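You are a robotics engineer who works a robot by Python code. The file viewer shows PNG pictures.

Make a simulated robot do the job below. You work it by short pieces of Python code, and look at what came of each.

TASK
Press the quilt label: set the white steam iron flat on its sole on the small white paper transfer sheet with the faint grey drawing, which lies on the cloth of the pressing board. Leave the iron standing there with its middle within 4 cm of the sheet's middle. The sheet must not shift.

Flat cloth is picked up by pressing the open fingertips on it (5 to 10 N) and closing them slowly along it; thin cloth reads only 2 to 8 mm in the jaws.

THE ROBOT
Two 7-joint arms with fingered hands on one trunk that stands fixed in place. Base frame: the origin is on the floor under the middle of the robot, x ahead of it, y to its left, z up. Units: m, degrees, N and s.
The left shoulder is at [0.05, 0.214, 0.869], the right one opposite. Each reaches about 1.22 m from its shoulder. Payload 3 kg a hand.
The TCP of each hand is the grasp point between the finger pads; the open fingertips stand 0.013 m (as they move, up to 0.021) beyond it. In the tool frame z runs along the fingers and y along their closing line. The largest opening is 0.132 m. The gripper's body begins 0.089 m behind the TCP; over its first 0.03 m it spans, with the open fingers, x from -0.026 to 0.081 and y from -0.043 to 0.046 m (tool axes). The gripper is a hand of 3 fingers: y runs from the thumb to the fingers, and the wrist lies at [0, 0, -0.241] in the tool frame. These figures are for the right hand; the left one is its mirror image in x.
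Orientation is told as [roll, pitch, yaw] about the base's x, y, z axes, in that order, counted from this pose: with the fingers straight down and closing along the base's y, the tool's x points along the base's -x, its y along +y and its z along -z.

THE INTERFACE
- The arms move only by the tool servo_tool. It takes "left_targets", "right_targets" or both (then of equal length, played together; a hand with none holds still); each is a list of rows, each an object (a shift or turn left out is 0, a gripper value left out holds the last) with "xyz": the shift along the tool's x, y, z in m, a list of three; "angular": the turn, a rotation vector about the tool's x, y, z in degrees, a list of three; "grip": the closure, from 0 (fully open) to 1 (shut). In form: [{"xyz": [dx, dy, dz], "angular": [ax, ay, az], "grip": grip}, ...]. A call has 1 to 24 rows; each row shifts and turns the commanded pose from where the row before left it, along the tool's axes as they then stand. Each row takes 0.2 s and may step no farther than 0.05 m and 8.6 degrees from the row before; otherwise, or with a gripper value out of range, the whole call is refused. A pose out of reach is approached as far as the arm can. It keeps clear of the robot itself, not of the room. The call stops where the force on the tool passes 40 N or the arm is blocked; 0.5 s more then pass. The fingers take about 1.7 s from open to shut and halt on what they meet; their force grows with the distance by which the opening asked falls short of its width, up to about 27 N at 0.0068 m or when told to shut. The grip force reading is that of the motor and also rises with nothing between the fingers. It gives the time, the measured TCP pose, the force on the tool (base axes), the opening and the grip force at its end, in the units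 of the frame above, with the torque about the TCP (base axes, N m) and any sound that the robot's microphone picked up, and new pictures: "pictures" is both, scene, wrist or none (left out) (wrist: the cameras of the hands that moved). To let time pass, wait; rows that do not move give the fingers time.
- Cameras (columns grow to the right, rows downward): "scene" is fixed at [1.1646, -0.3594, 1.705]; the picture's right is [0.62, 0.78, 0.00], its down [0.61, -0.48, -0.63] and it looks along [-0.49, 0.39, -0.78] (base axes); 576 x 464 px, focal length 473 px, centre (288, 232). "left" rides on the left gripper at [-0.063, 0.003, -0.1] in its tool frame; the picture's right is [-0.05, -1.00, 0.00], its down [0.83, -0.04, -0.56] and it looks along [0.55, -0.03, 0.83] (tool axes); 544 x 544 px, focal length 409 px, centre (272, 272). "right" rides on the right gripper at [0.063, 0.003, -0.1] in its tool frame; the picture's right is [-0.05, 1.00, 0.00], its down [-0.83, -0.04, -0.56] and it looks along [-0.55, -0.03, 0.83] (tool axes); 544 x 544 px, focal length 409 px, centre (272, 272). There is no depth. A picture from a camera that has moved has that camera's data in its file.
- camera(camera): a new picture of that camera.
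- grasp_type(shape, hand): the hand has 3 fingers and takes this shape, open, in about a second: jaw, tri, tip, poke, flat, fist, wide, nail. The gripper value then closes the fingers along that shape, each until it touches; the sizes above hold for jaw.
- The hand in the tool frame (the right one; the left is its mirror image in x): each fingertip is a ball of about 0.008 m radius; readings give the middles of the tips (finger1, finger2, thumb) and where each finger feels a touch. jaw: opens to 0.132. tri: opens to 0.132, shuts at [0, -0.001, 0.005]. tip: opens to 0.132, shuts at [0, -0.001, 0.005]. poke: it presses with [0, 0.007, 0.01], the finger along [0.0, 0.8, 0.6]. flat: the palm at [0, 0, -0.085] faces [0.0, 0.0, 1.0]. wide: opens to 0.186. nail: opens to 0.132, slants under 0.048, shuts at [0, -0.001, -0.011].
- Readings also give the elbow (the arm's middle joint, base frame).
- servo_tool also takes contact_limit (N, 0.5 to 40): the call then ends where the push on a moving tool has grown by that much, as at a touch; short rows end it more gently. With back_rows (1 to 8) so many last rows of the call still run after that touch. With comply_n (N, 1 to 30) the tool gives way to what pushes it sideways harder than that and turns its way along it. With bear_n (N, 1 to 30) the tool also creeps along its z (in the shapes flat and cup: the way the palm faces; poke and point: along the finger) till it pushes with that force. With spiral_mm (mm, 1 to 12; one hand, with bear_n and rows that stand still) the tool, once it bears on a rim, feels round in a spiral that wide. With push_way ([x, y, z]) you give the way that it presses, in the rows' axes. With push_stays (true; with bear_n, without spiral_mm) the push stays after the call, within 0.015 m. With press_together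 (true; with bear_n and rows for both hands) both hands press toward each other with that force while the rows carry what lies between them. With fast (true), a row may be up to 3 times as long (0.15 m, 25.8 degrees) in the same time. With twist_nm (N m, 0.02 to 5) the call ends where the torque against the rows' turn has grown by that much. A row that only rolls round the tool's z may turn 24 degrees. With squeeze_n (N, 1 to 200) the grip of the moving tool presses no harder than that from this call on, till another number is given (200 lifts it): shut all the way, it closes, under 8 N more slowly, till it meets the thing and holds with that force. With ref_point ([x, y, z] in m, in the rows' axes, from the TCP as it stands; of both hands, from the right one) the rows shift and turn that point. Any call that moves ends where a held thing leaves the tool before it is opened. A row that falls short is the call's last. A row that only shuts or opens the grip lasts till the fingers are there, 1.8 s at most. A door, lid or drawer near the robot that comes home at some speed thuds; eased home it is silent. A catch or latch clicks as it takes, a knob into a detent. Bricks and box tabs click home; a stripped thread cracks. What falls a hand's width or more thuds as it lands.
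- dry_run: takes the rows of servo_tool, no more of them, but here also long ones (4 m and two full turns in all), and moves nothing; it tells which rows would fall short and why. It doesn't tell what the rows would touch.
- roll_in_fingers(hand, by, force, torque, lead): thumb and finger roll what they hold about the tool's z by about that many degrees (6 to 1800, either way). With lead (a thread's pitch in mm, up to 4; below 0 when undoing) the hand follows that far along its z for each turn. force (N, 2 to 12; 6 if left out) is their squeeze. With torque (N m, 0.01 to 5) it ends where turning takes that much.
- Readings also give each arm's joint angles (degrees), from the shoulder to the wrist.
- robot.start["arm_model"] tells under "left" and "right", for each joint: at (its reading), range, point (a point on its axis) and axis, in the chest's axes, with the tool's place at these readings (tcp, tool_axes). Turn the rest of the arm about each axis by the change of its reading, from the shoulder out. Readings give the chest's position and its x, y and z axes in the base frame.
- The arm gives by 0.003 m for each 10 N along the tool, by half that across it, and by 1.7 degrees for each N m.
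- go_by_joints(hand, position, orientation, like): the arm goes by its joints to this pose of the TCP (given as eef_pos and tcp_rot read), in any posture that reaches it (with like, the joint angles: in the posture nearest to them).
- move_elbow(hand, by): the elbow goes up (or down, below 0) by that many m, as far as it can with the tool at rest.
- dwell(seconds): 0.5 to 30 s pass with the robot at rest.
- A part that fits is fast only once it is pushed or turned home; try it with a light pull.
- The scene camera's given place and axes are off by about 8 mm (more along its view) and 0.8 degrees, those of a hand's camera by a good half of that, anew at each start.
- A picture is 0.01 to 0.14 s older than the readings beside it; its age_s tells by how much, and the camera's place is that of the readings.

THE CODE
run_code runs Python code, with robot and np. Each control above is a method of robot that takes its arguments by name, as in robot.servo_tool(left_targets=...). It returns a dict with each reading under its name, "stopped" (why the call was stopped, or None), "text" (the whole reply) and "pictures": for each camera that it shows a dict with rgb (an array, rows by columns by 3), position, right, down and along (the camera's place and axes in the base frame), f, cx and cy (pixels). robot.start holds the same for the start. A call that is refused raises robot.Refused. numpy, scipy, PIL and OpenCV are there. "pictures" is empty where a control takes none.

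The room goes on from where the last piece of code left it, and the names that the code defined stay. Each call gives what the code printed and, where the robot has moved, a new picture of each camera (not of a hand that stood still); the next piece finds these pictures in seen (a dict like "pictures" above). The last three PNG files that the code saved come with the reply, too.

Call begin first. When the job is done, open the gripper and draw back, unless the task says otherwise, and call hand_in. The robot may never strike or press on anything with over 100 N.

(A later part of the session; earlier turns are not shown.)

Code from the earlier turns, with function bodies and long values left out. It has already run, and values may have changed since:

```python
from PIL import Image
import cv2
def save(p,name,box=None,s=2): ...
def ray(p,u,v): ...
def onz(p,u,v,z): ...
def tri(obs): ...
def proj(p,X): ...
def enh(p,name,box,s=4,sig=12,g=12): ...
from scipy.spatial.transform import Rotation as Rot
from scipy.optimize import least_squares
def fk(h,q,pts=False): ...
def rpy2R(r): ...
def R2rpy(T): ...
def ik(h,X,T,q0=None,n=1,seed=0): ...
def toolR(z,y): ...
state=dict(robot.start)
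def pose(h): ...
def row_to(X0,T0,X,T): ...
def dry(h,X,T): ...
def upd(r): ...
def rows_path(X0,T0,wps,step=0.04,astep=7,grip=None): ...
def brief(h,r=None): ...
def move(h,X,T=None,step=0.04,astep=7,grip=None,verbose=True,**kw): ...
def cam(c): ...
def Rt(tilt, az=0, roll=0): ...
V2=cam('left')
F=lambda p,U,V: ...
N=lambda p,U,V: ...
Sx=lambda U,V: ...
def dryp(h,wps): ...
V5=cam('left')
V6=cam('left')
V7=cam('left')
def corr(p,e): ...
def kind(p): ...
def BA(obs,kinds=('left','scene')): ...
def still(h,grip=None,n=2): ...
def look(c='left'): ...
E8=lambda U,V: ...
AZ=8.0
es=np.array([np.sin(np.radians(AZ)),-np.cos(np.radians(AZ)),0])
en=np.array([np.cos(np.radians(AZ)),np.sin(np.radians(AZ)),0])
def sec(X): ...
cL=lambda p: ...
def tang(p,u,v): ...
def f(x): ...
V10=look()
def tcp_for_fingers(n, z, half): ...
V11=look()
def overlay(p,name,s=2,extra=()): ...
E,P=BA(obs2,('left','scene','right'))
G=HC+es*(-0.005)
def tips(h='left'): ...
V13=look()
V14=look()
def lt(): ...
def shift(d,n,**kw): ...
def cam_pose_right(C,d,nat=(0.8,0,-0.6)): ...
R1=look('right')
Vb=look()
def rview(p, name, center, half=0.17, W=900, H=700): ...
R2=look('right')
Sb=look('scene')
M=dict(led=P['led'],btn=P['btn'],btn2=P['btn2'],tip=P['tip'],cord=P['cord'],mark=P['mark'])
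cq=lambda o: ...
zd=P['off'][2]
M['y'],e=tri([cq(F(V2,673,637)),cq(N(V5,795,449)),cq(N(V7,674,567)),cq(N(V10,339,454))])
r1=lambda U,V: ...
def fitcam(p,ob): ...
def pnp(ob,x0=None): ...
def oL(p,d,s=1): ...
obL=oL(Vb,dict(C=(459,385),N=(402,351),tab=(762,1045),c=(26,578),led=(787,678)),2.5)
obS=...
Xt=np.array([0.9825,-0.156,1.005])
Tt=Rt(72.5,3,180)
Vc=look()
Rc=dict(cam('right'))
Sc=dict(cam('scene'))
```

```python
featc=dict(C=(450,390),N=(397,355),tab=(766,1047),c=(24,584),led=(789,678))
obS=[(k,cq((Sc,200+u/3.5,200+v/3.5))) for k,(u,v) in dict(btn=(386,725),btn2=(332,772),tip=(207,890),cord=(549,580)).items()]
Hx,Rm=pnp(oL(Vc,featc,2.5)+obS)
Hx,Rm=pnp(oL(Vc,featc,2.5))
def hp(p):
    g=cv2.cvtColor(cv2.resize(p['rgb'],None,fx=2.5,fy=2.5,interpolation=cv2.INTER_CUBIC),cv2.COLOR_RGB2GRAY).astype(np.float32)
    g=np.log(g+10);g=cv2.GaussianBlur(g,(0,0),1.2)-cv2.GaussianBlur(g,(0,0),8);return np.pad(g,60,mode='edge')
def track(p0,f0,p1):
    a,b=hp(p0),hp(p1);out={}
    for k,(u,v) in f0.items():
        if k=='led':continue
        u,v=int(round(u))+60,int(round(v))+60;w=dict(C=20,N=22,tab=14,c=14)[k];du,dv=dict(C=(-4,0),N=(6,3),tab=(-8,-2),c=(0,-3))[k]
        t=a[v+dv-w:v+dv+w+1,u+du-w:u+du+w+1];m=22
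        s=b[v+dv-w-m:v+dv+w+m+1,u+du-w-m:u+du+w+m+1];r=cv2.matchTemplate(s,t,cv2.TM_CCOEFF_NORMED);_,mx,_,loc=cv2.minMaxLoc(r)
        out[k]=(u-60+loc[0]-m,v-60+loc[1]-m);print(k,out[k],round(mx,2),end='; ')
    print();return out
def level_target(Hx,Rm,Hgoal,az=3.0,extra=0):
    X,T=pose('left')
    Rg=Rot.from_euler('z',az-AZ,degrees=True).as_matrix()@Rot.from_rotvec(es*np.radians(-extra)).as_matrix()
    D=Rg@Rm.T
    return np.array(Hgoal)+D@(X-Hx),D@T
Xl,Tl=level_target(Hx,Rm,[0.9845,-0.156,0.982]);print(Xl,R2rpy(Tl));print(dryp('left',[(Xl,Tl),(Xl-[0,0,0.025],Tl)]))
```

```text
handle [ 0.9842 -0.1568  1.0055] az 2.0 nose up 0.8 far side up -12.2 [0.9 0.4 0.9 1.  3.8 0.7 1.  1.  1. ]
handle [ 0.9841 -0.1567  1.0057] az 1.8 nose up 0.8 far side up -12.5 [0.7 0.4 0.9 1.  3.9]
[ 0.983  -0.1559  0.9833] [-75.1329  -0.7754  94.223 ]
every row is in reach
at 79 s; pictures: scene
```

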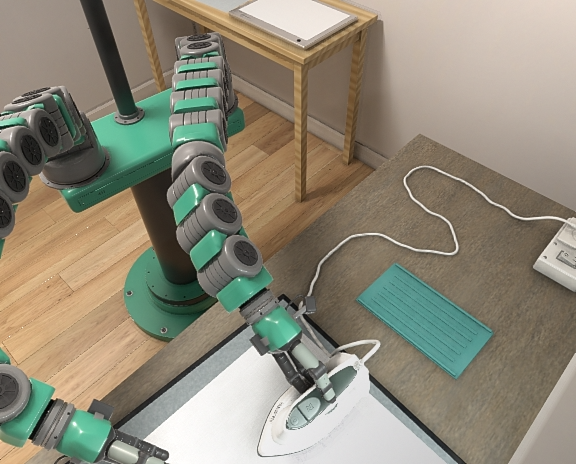

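```python
move('left',Xl,Tl,step=0.005,astep=2)
Vd=look();lt()
Rd=dict(cam('right'));Rd['cam']='right'
fd=track(Vc,featc,Vd);Hx,Rm=pnp(oL(Vd,fd,2.5))
save(Vd,'a.png',(0,0,400,460),2.5)
Qd=rview(Rd,'b.png',[0.96,-0.16,0.93],half=0.15)
```

```text
left t 80.8 pos [0.9838, -0.1564, 0.9816] rot [-75.2, -0.9, 94.5] F [0.0, -0.5, -7.0] M [0.03, -0.02, -0.01] gap 0.0176 gf 27.1 q [-18.6, 24.7, -9.9, 8.1, -81.6, 13.1, -82.1] stopped None
time: 81.4
left_eef_pos: [0.9842, -0.1564, 0.9814]
left_tcp_rot: [-75.2, -0.9, 94.5]
left_ft_force: [-0.4, -0.4, -6.1]
left_mean force: [0.17, 0.04, -7.01]
left_torque: [0.01, -0.02, -0.02]
left_finger_gap: 0.0176
left_finger_force: 27.5
left_shape: jaw
left_fingertips: [[-0.0118, 0.016, 0.0043], [0.0119, 0.0154, 0.0035], [0.0, -0.0161, 0.004]]
left_touch: [[-0.0123, 0.0107, 0.0025], [0.0112, 0.0111, 0.0031], [-0.0006, -0.0097, 0.005]]
left_joint angles: [-18.6, 24.7, -9.9, 8.0, -81.6, 13.1, -82.2]
left_elbow: [0.5036, -0.0567, 1.1274]
C (446, 393) 0.94; N (394, 358) 0.78; tab (769, 1050) 0.98; c (22, 588) 0.75; 
handle [ 0.9857 -0.1572  0.9816] az 2.5 nose up 0.8 far side up -0.5 [0.3 0.6 0.2 0.2]
at 81 s; pictures: scene, left, a.png, b.png
```

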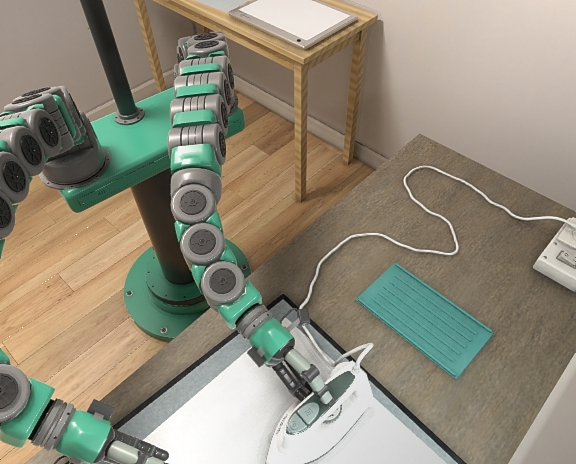

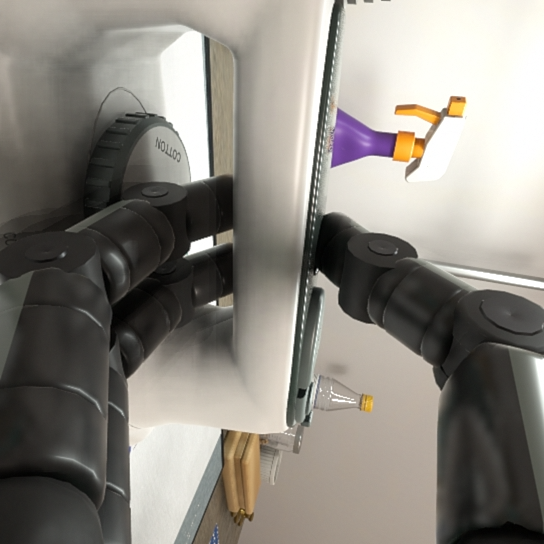

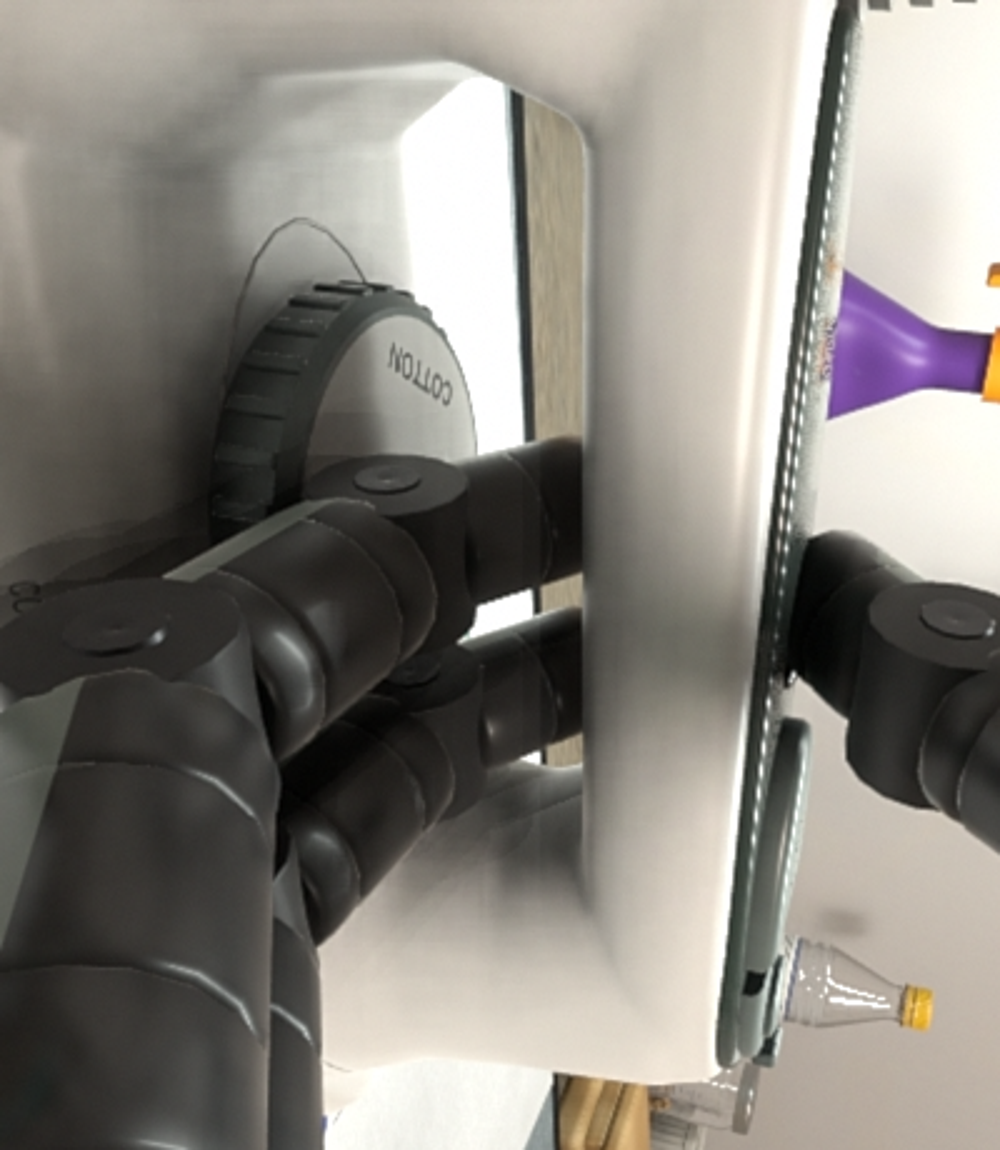

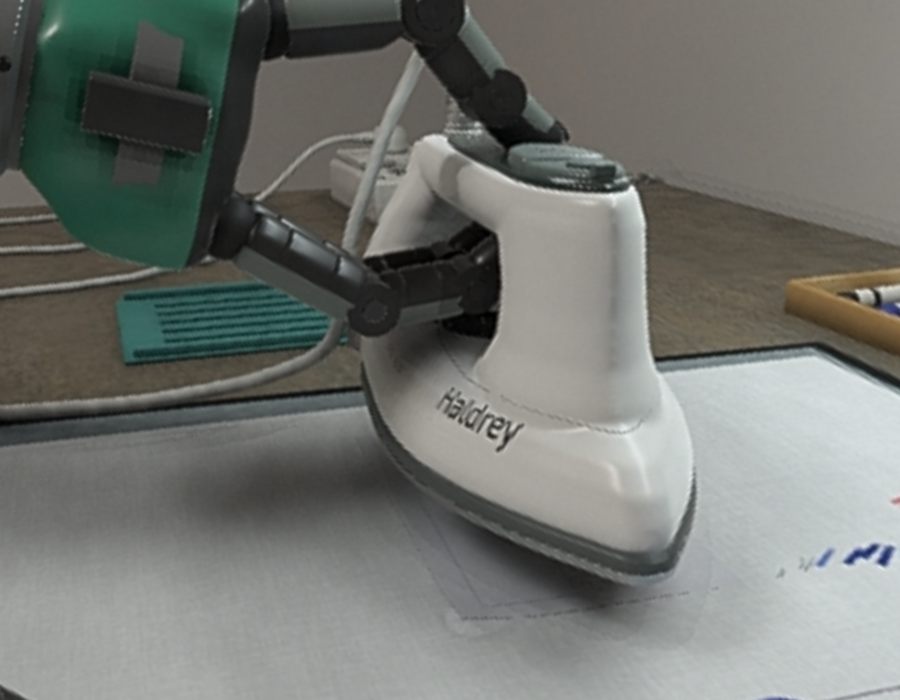

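```python
Xl,Tl=level_target(Hx,Rm,[0.9852,-0.1568,0.969],az=2.7,extra=0.4);print(Xl,R2rpy(Tl))
move('left',Xl,Tl,step=0.003,astep=0.4,contact_limit=4)
if not state['stopped']:
    shift([0,0,-0.014],20,contact_limit=3);brief('left')
Ve=look();lt()
Re=dict(cam('right'));Re['cam']='right'
fe=track(Vd,fd,Ve);Hx,Rm=pnp(oL(Ve,fe,2.5))
Qe=rview(Re,'b.png',[0.96,-0.16,0.93],half=0.15)
```

```text
[ 0.9837 -0.156   0.9688] [-75.3768  -1.6764  94.7389]
left t 82.9 pos [0.9823, -0.156, 0.9698] rot [-75.5, -1.3, 94.4] F [0.7, 0.3, -7.3] M [0.0, -0.03, -0.02] gap 0.0176 gf 26.2 q [-17.1, 25.0, -11.0, 8.1, -83.1, 13.3, -80.2] stopped None
left t 87.4 pos [0.9849, -0.1561, 0.9588] rot [-75.6, -1.3, 94.4] F [0.5, 1.6, -4.3] M [0.08, -0.03, -0.06] gap 0.0181 gf 26.8 q [-16.2, 25.4, -11.7, 7.9, -84.1, 13.4, -79.1] stopped stopped in row 20 (left hand): the force on the tool changed by as much as was asked; the commanded pose now lies on the row's line, as far along as the tool got
time: 88.0
left_eef_pos: [0.9849, -0.1561, 0.9588]
left_tcp_rot: [-75.6, -1.3, 94.4]
left_ft_force: [0.0, 0.3, -4.7]
left_mean force: [0.06, 0.6, -3.86]
left_torque: [0.03, -0.06, -0.04]
left_finger_gap: 0.0181
left_finger_force: 26.9
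left_shape: jaw
left_fingertips: [[-0.0118, 0.016, 0.0043], [0.0119, 0.0154, 0.0035], [0.0, -0.0161, 0.004]]
left_touch: [[-0.0123, 0.0116, 0.0031], [0.0113, 0.0112, 0.0029], [-0.0003, -0.01, 0.0054]]
left_joint angles: [-16.2, 25.4, -11.7, 7.9, -84.1, 13.4, -79.1]
left_elbow: [0.507, -0.0576, 1.1107]
C (447, 395) 0.95; N (396, 359) 0.84; tab (771, 1055) 0.98; c (24, 585) 0.75; 
handle [ 0.9852 -0.1558  0.9568] az 1.7 nose up 0.5 far side up -0.6 [0.4 0.6 0.1 0.2]
at 88 s; pictures: scene, left, b.png
```

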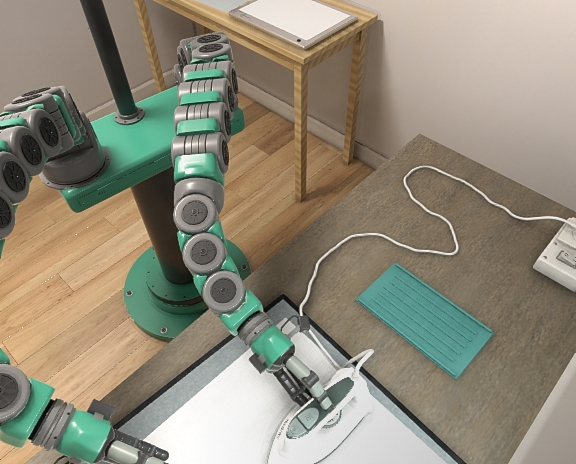

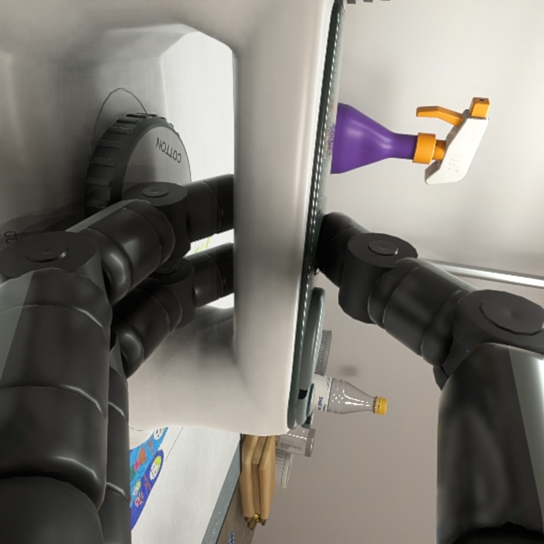

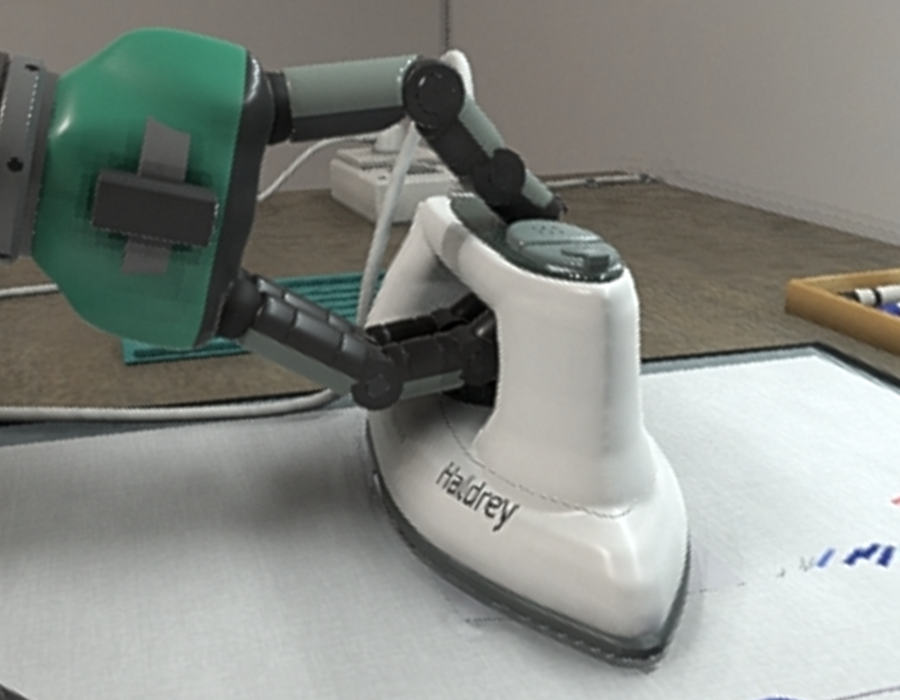

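```python
for i in range(4):
    shift([0,0,-0.0008],1);upd(robot.dwell(seconds=0.5));print(state['left_mean force'],state['left_torque'],state['left_eef_pos'])
    if state['left_mean force'][2]>-0.8:break
Vf=look();lt()
Rf=dict(cam('right'));Rf['cam']='right'
ff=track(Ve,fe,Vf);Hx,Rm=pnp(oL(Vf,ff,2.5))
Qf=rview(Rf,'b.png',[0.96,-0.16,0.93],half=0.15)
```

```text
[-0.05, 0.04, -3.59] [0.0, -0.14, -0.05] [0.9845, -0.1558, 0.9587]
[-1.05, 0.45, -1.96] [0.0, -0.1, -0.07] [0.9846, -0.1559, 0.9583]
[-1.05, 0.45, 1.45] [-0.03, -0.17, -0.05] [0.9833, -0.1554, 0.9575]
time: 91.6
left_eef_pos: [0.9833, -0.1554, 0.9574]
left_tcp_rot: [-75.8, -1.3, 94.4]
left_ft_force: [-0.6, -0.1, 2.4]
left_mean force: [-0.61, 0.18, 2.24]
left_torque: [0.01, -0.18, -0.06]
left_finger_gap: 0.0181
left_finger_force: 26.9
left_shape: jaw
left_fingertips: [[-0.0118, 0.016, 0.0043], [0.0116, 0.0153, 0.003], [0.0007, -0.0167, 0.0036]]
left_touch: [[-0.012, 0.0102, 0.0029], [0.0112, 0.0095, 0.0028], [-0.0007, -0.0117, 0.0045]]
left_joint angles: [-15.8, 25.5, -12.0, 7.9, -84.5, 13.4, -78.5]
left_elbow: [0.5075, -0.0586, 1.1101]
C (451, 395) 0.94; N (399, 359) 0.82; tab (773, 1057) 0.99; c (28, 584) 0.89; 
handle [ 0.9855 -0.1565  0.9562] az 1.6 nose up 0.4 far side up -0.1 [0.4 0.4 0.1 0.1]
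at 92 s; pictures: scene, b.png
```

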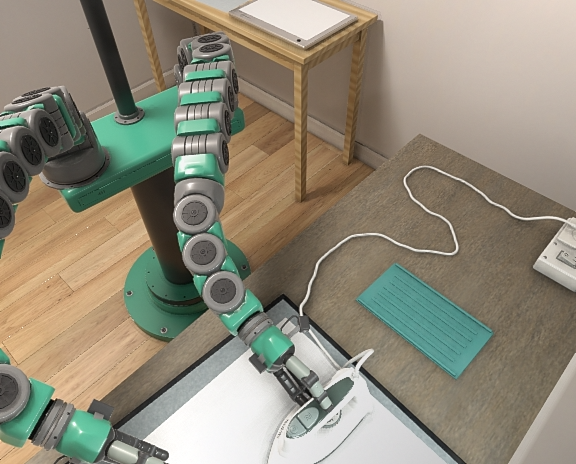

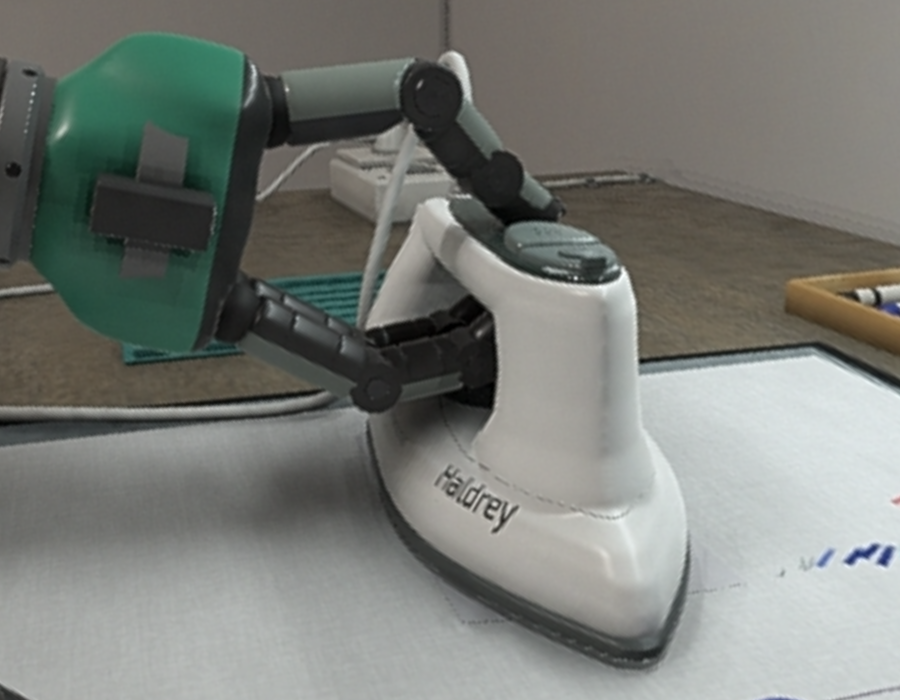

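```python
r=upd(robot.servo_tool(left_targets=[{'grip':0.815}]));brief('left')
Vg=look();lt()
Rg_=dict(cam('right'));Rg_['cam']='right'
fg=track(Vf,ff,Vg);Hx,Rm=pnp(oL(Vg,fg,2.5))
save(Vg,'a.png',(0,0,400,460),2.5)
rview(Rg_,'b.png',[0.96,-0.16,0.93],half=0.11);
```

```text
left t 93.2 pos [0.984, -0.1559, 0.9576] rot [-75.7, -1.3, 94.2] F [0.9, 0.0, 2.7] M [0.05, 0.13, 0.0] gap 0.0236 gf 0.0 q [-16.0, 25.4, -11.8, 7.9, -84.3, 13.4, -78.8] stopped None
time: 93.8
left_eef_pos: [0.9841, -0.156, 0.9577]
left_tcp_rot: [-75.7, -1.2, 94.3]
left_ft_force: [1.7, 0.7, 2.6]
left_mean force: [1.45, -0.24, 3.08]
left_torque: [0.01, 0.11, 0.01]
left_finger_gap: 0.0236
left_finger_force: 0.1
left_shape: jaw
left_fingertips: [[-0.0113, 0.0176, 0.0043], [0.012, 0.0181, 0.0041], [0.0001, -0.0195, 0.0035]]
left_touch: [[-0.0114, 0.045, -0.0117], [0.0103, 0.0431, -0.0072], -]
left_joint angles: [-16.1, 25.4, -11.7, 7.9, -84.2, 13.4, -79.0]
left_elbow: [0.506, -0.052, 1.1079]
C (445, 395) 0.95; N (392, 358) 0.93; tab (763, 1064) 0.99; c (15, 574) 0.63; 
handle [ 0.9853 -0.1554  0.9568] az 0.7 nose up 0.3 far side up 0.2 [0.6 0.5 0.1 0.1]
at 94 s; pictures: scene, left, a.png, b.png
```

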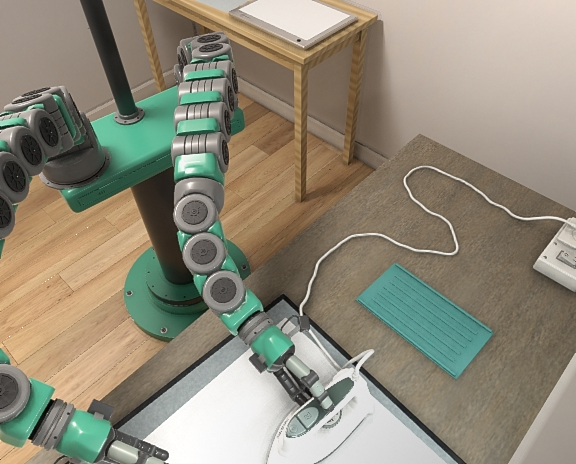

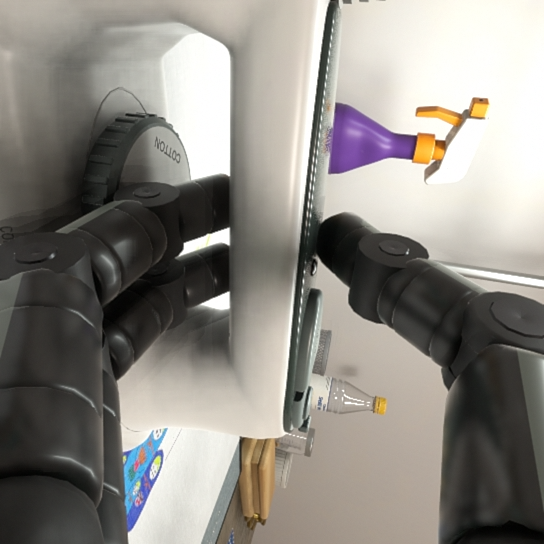

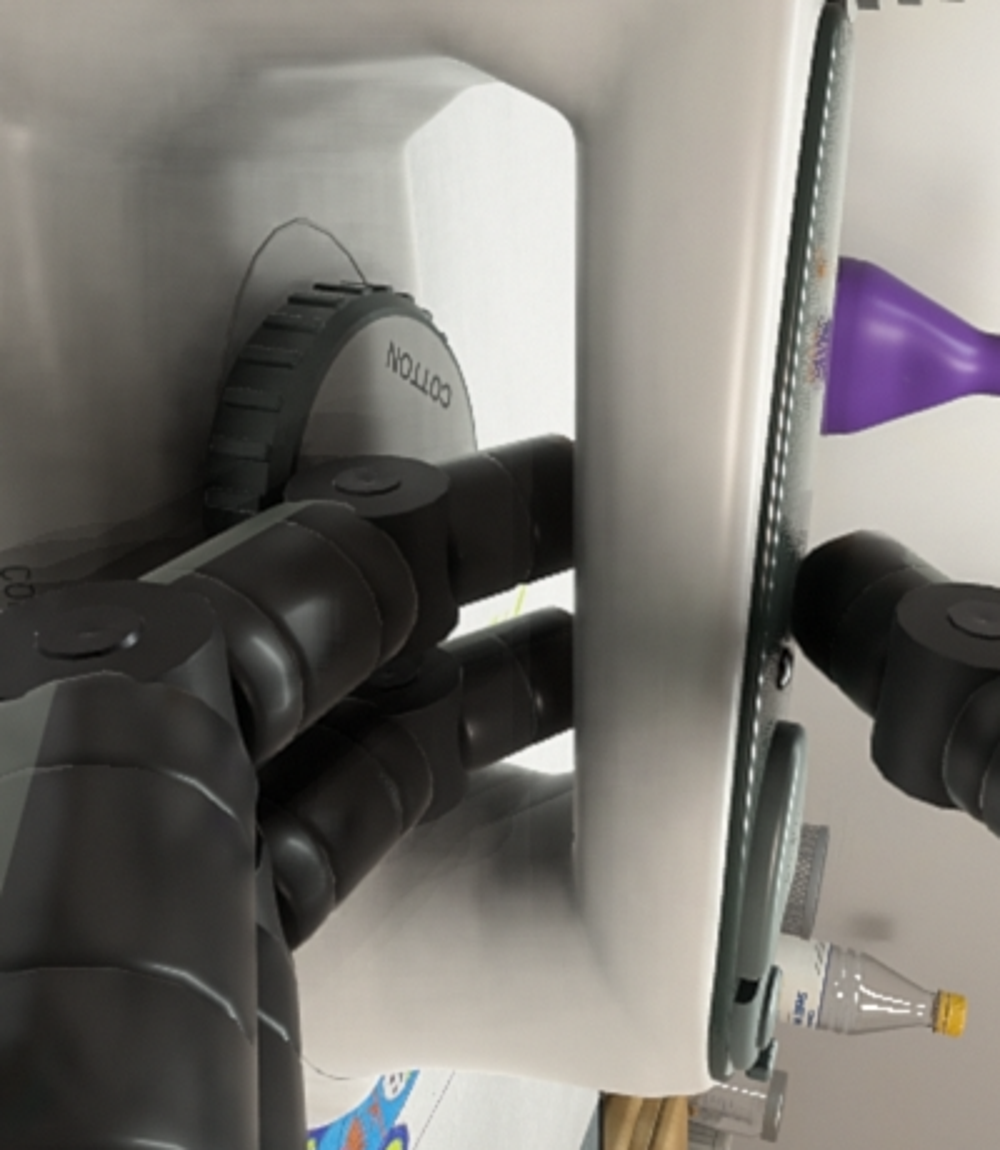

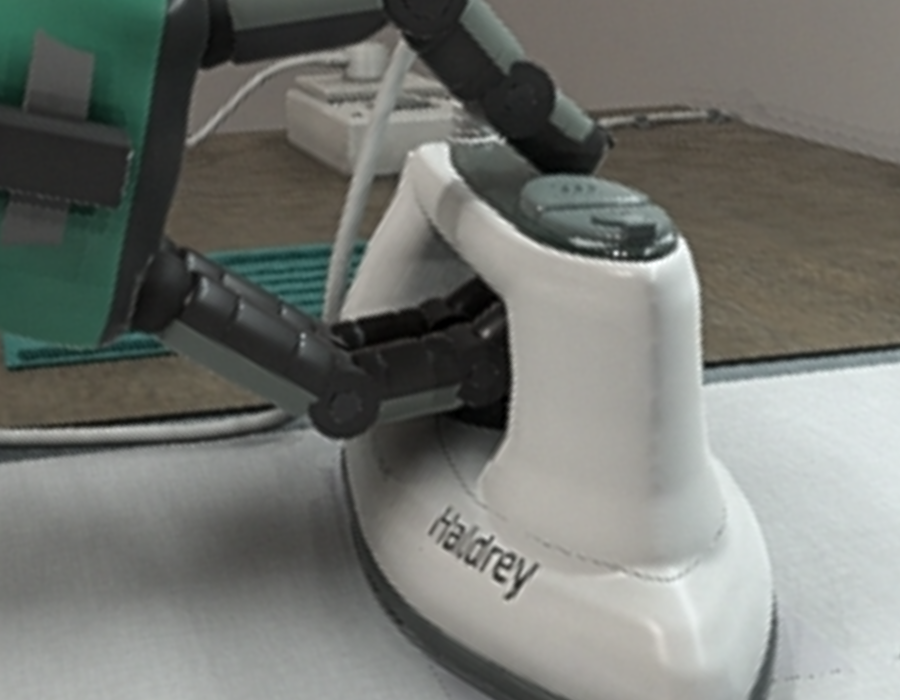

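```python
def pivot(deg,n,pt=(0,0.019,0.004),**kw):
    X,T=pose('left');pv=X+T@np.array(pt)
    ax=T[:,0]   # tool x = handle axis
    best=None
    for sg in (1,-1):
        D=Rot.from_rotvec(ax*np.radians(deg*sg)).as_matrix();T2=D@T
        if T2[2,2]<T[2,2]: best=(pv+D@(X-pv),T2)
    return move('left',*best,astep=deg/n+1e-3,**kw)
pivot(7,5,contact_limit=5)
Vh=look();lt()
```

```text
left t 95.2 pos [0.9846, -0.1564, 0.9573] rot [-68.6, -1.7, 94.5] F [-0.6, 0.9, 3.2] M [-0.02, 0.03, 0.02] gap 0.025 gf 0.1 q [-25.7, 25.3, -4.5, 7.0, -70.5, 12.6, -96.8] stopped None
time: 95.8
left_eef_pos: [0.9846, -0.1565, 0.9569]
left_tcp_rot: [-68.6, -1.6, 94.4]
left_ft_force: [-1.1, 1.2, 3.9]
left_mean force: [-0.3, 0.74, 4.22]
left_torque: [0.0, -0.04, -0.04]
left_finger_gap: 0.0239
left_finger_force: 0.0
left_shape: jaw
left_fingertips: [[-0.0122, 0.0188, 0.0044], [0.012, 0.0181, 0.0041], [-0.0006, -0.021, 0.0044]]
left_touch: [[-0.0111, 0.0441, -0.0074], -, [-0.0001, -0.0141, 0.0072]]
left_joint angles: [-25.7, 25.2, -4.5, 7.0, -70.6, 12.5, -96.8]
left_elbow: [0.5097, -0.0635, 1.1263]
at 96 s; pictures: scene, left
```

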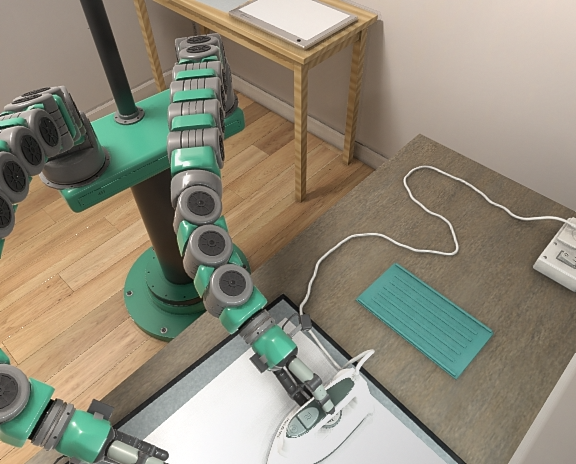

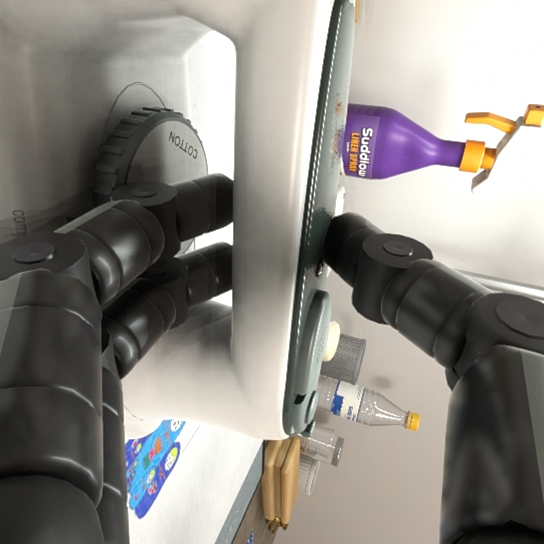

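```python
def tt(): print([l for l in state['text'].split('\n') if l.startswith(('left_touch','left_mean','left_eef','left_tcp','left_finger_gap','left_torque'))])
shift([0,0,0.0025],3);upd(robot.dwell(seconds=0.5));tt()
```

```text
['left_eef_pos: [0.9847, -0.1561, 0.9566]', 'left_tcp_rot: [-68.6, -1.7, 94.6]', 'left_mean force: [0.53, -0.28, 2.4]', 'left_torque: [0.04, -0.03, 0.02]', 'left_finger_gap: 0.0236', 'left_touch: [-, -, [0.0003, -0.0124, 0.006]]']
at 97 s; pictures: scene
```

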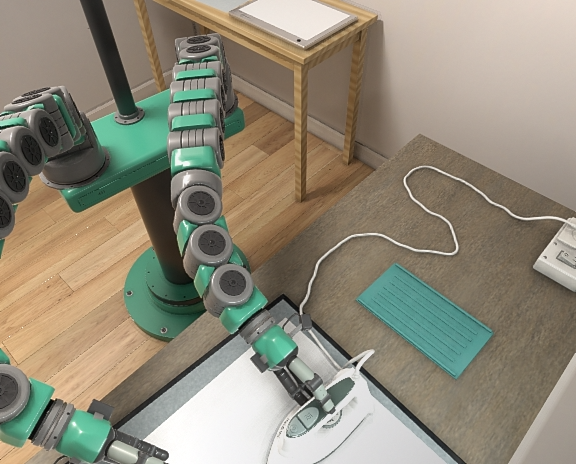

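```python
shift([0,0,0.002],2);upd(robot.dwell(seconds=0.5));tt()
X,T=pose('left');print(X-Hx)
```

```text
['left_eef_pos: [0.9851, -0.1554, 0.9592]', 'left_tcp_rot: [-68.6, -1.7, 94.6]', 'left_mean force: [-0.12, -0.12, -1.51]', 'left_torque: [0.01, 0.0, -0.01]', 'left_finger_gap: 0.0238', 'left_touch: [[-0.0125, 0.0134, 0.0014], [0.0116, 0.012, 0.0015], [-0.0003, -0.0105, 0.0068]]']
[-0.0002  0.      0.0024]
at 99 s; pictures: scene
```

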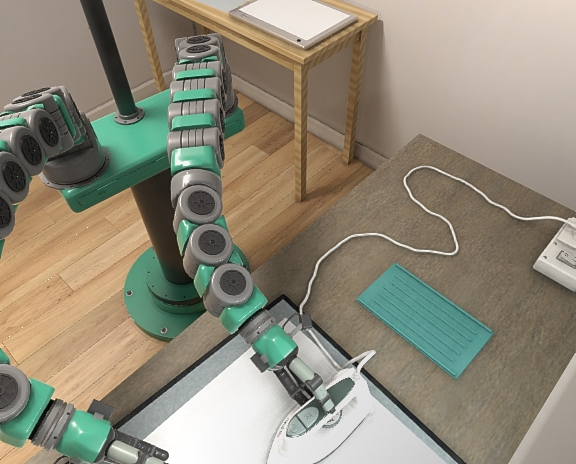

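```python
X,T=pose('left')
# pivot 2 deg per row about the lower tips, open 4 mm per row
sgn=1 if (T@Rot.from_rotvec([0.1,0,0]).as_matrix())[2,2]<T[2,2] else -1
rows=[{'xyz':[0,-0.0007,0],'angular':[sgn*2,0,0],'grip':0.785},{'xyz':[0,-0.0015,0],'angular':[sgn*2,0,0],'grip':0.755},{'xyz':[0,0,0],'angular':[sgn*2.5,0,0]}]
r=upd(robot.servo_tool(left_targets=rows,ref_point=[0,0.02,0.004],contact_limit=5));brief('left')
Vi=look();tt();print(state['left_fingertips'])
Ri=dict(cam('right'));Ri['cam']='right';rview(Ri,'b.png',[0.96,-0.16,0.93],half=0.13);
```

```text
left t 99.9 pos [0.9879, -0.1547, 0.961] rot [-62.0, -1.5, 94.8] F [-0.2, 0.8, 0.1] M [0.0, 0.01, -0.01] gap 0.0331 gf 0.0 q [-28.0, 26.4, -2.2, 3.5, -50.7, 14.6, -119.4] stopped None
['left_eef_pos: [0.988, -0.1547, 0.9607]', 'left_tcp_rot: [-62.1, -1.5, 94.8]', 'left_mean force: [-0.35, -0.24, -0.11]', 'left_torque: [0.01, 0.01, -0.02]', 'left_finger_gap: 0.033']
[[-0.0121, 0.0235, 0.0055], [0.0123, 0.0251, 0.0052], [-0.0002, -0.0253, 0.0046]]
at 100 s; pictures: scene, left, b.png
```

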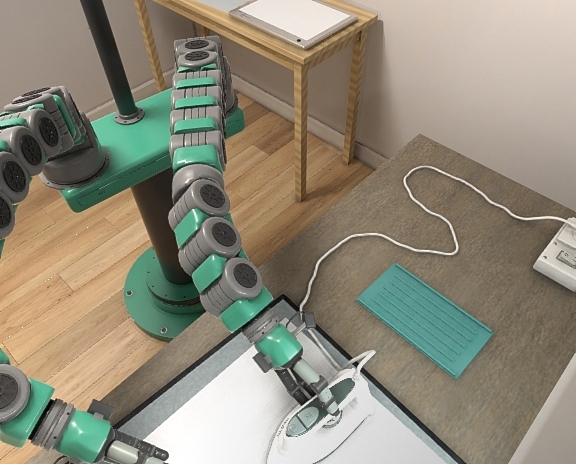

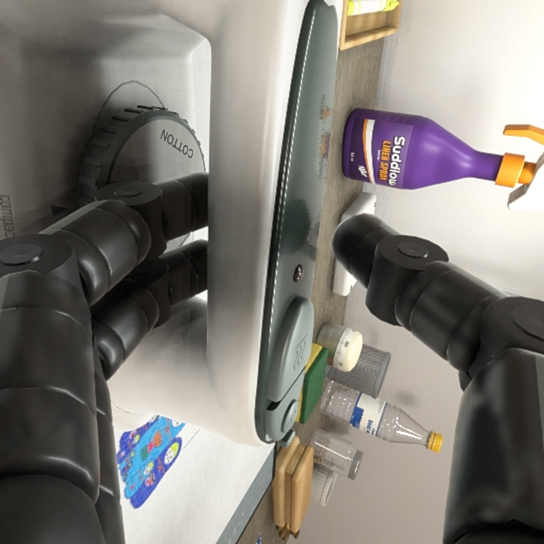

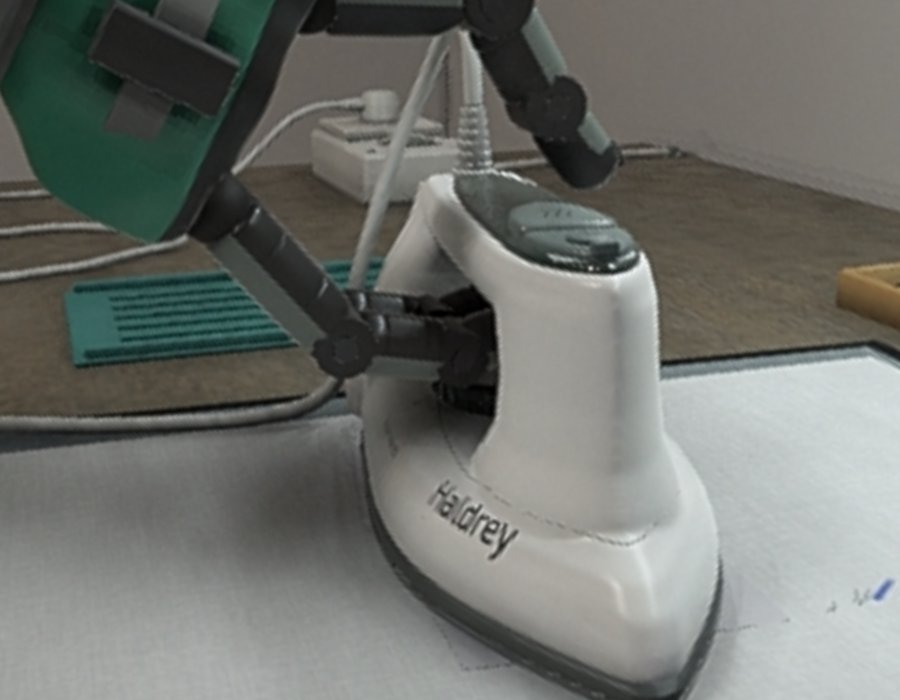

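```python
nn=np.array([np.cos(np.radians(3)),np.sin(np.radians(3)),0])
shift(-nn*0.016+[0,0,0.002],6,contact_limit=3);brief('left');tt()
if not state['stopped']:
    shift(-nn*0.02+[0,0,0.005],5,contact_limit=3);brief('left');tt()
if not state['stopped']:
    shift(-nn*0.04+[0,0,0.022],8,contact_limit=3);brief('left');tt()
Vj=look();save(Vj,'a.png',None,2)
```

```text
left t 102.2 pos [0.9732, -0.158, 0.9648] rot [-62.1, -1.5, 94.8] F [-1.4, 0.6, -0.1] M [-0.02, 0.02, 0.02] gap 0.033 gf 0.0 q [-28.3, 24.8, -2.5, 6.0, -55.3, 13.7, -112.4] stopped None
['left_eef_pos: [0.9732, -0.158, 0.9648]', 'left_tcp_rot: [-62.1, -1.5, 94.8]', 'left_torque: [-0.02, 0.02, 0.02]', 'left_finger_gap: 0.033']
left t 103.5 pos [0.9529, -0.1558, 0.9689] rot [-62.1, -1.5, 94.8] F [-0.2, -1.0, 0.3] M [0.05, -0.01, -0.02] gap 0.033 gf 0.0 q [-27.6, 23.1, -3.6, 8.5, -59.6, 13.1, -105.1] stopped None
['left_eef_pos: [0.9529, -0.1558, 0.9689]', 'left_tcp_rot: [-62.1, -1.5, 94.8]', 'left_torque: [0.05, -0.01, -0.02]', 'left_finger_gap: 0.033']
left t 105.8 pos [0.9124, -0.1604, 0.9901] rot [-62.1, -1.5, 94.8] F [0.0, -1.0, 0.7] M [0.0, 0.0, -0.01] gap 0.033 gf 0.1 q [-26.3, 20.3, -6.3, 11.9, -62.1, 12.7, -96.3] stopped None
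['left_eef_pos: [0.9124, -0.1604, 0.9901]', 'left_tcp_rot: [-62.1, -1.5, 94.8]', 'left_torque: [0.0, 0.0, -0.01]', 'left_finger_gap: 0.033']
at 106 s; pictures: scene, left, a.png
```

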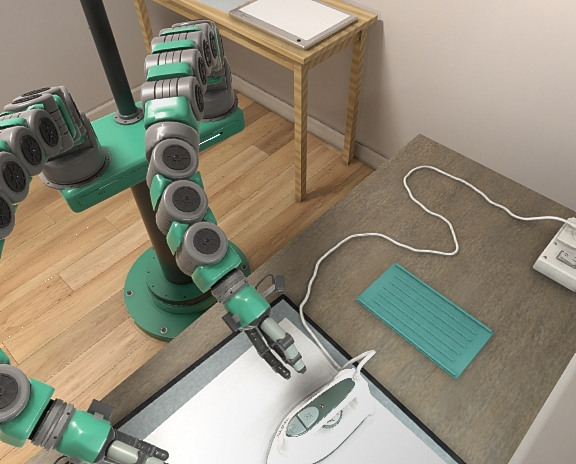

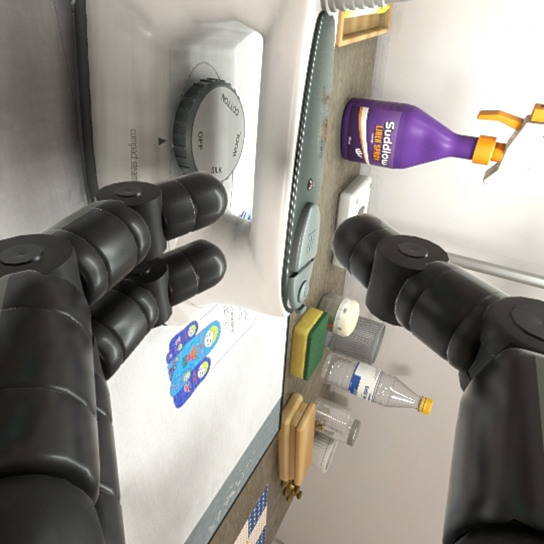

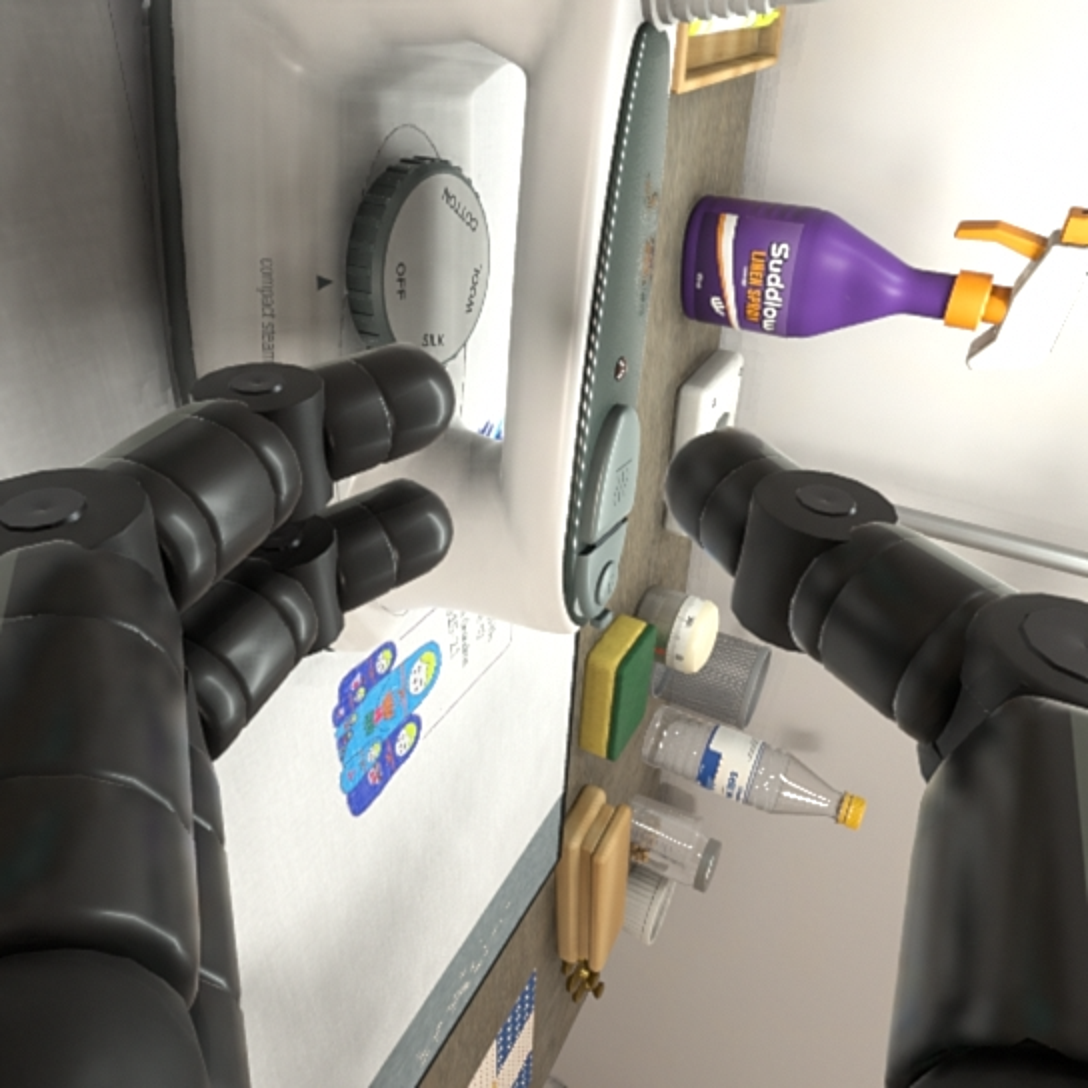

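```python
move('left',[0.84,-0.10,1.10],Rt(55,-5,180),step=0.025,astep=3)
still('left',0.0,1)
Vk=look();Rk=look('right');Sk=look('scene')
def en2(im,g=8,sig=15):
    a=im.astype(np.float32);return np.clip(128+g*(cv2.GaussianBlur(a,(0,0),1)-cv2.GaussianBlur(a,(0,0),sig)),0,255).astype(np.uint8)
outs=[]
for p in (R1,Rk):
    Q=rview(p,None,[0.985,-0.2,0.89],half=0.11,W=800,H=600);im=Q['rgb'].copy()
    for k in ('sA','sB','sC','sD','fB','dot'):
        u=proj(Q,P[k]);cv2.circle(im,(int(u[0]),int(u[1])),5,(255,0,0),1)
    outs.append(np.vstack([im,en2(im,6,20)]))
Image.fromarray(np.hstack(outs)).save('a.png')
save(Vk,'b.png',None,2)
```

```text
left t 108.1 pos [0.84, -0.0992, 1.0995] rot [-54.7, 0.1, 84.8] F [-0.3, -0.5, 1.1] M [0.01, 0.0, -0.02] gap 0.033 gf 0.1 q [-34.3, 12.3, 4.7, 17.2, -52.9, 9.9, -123.3] stopped None
at 111 s; pictures: scene, left, a.png, b.png
```

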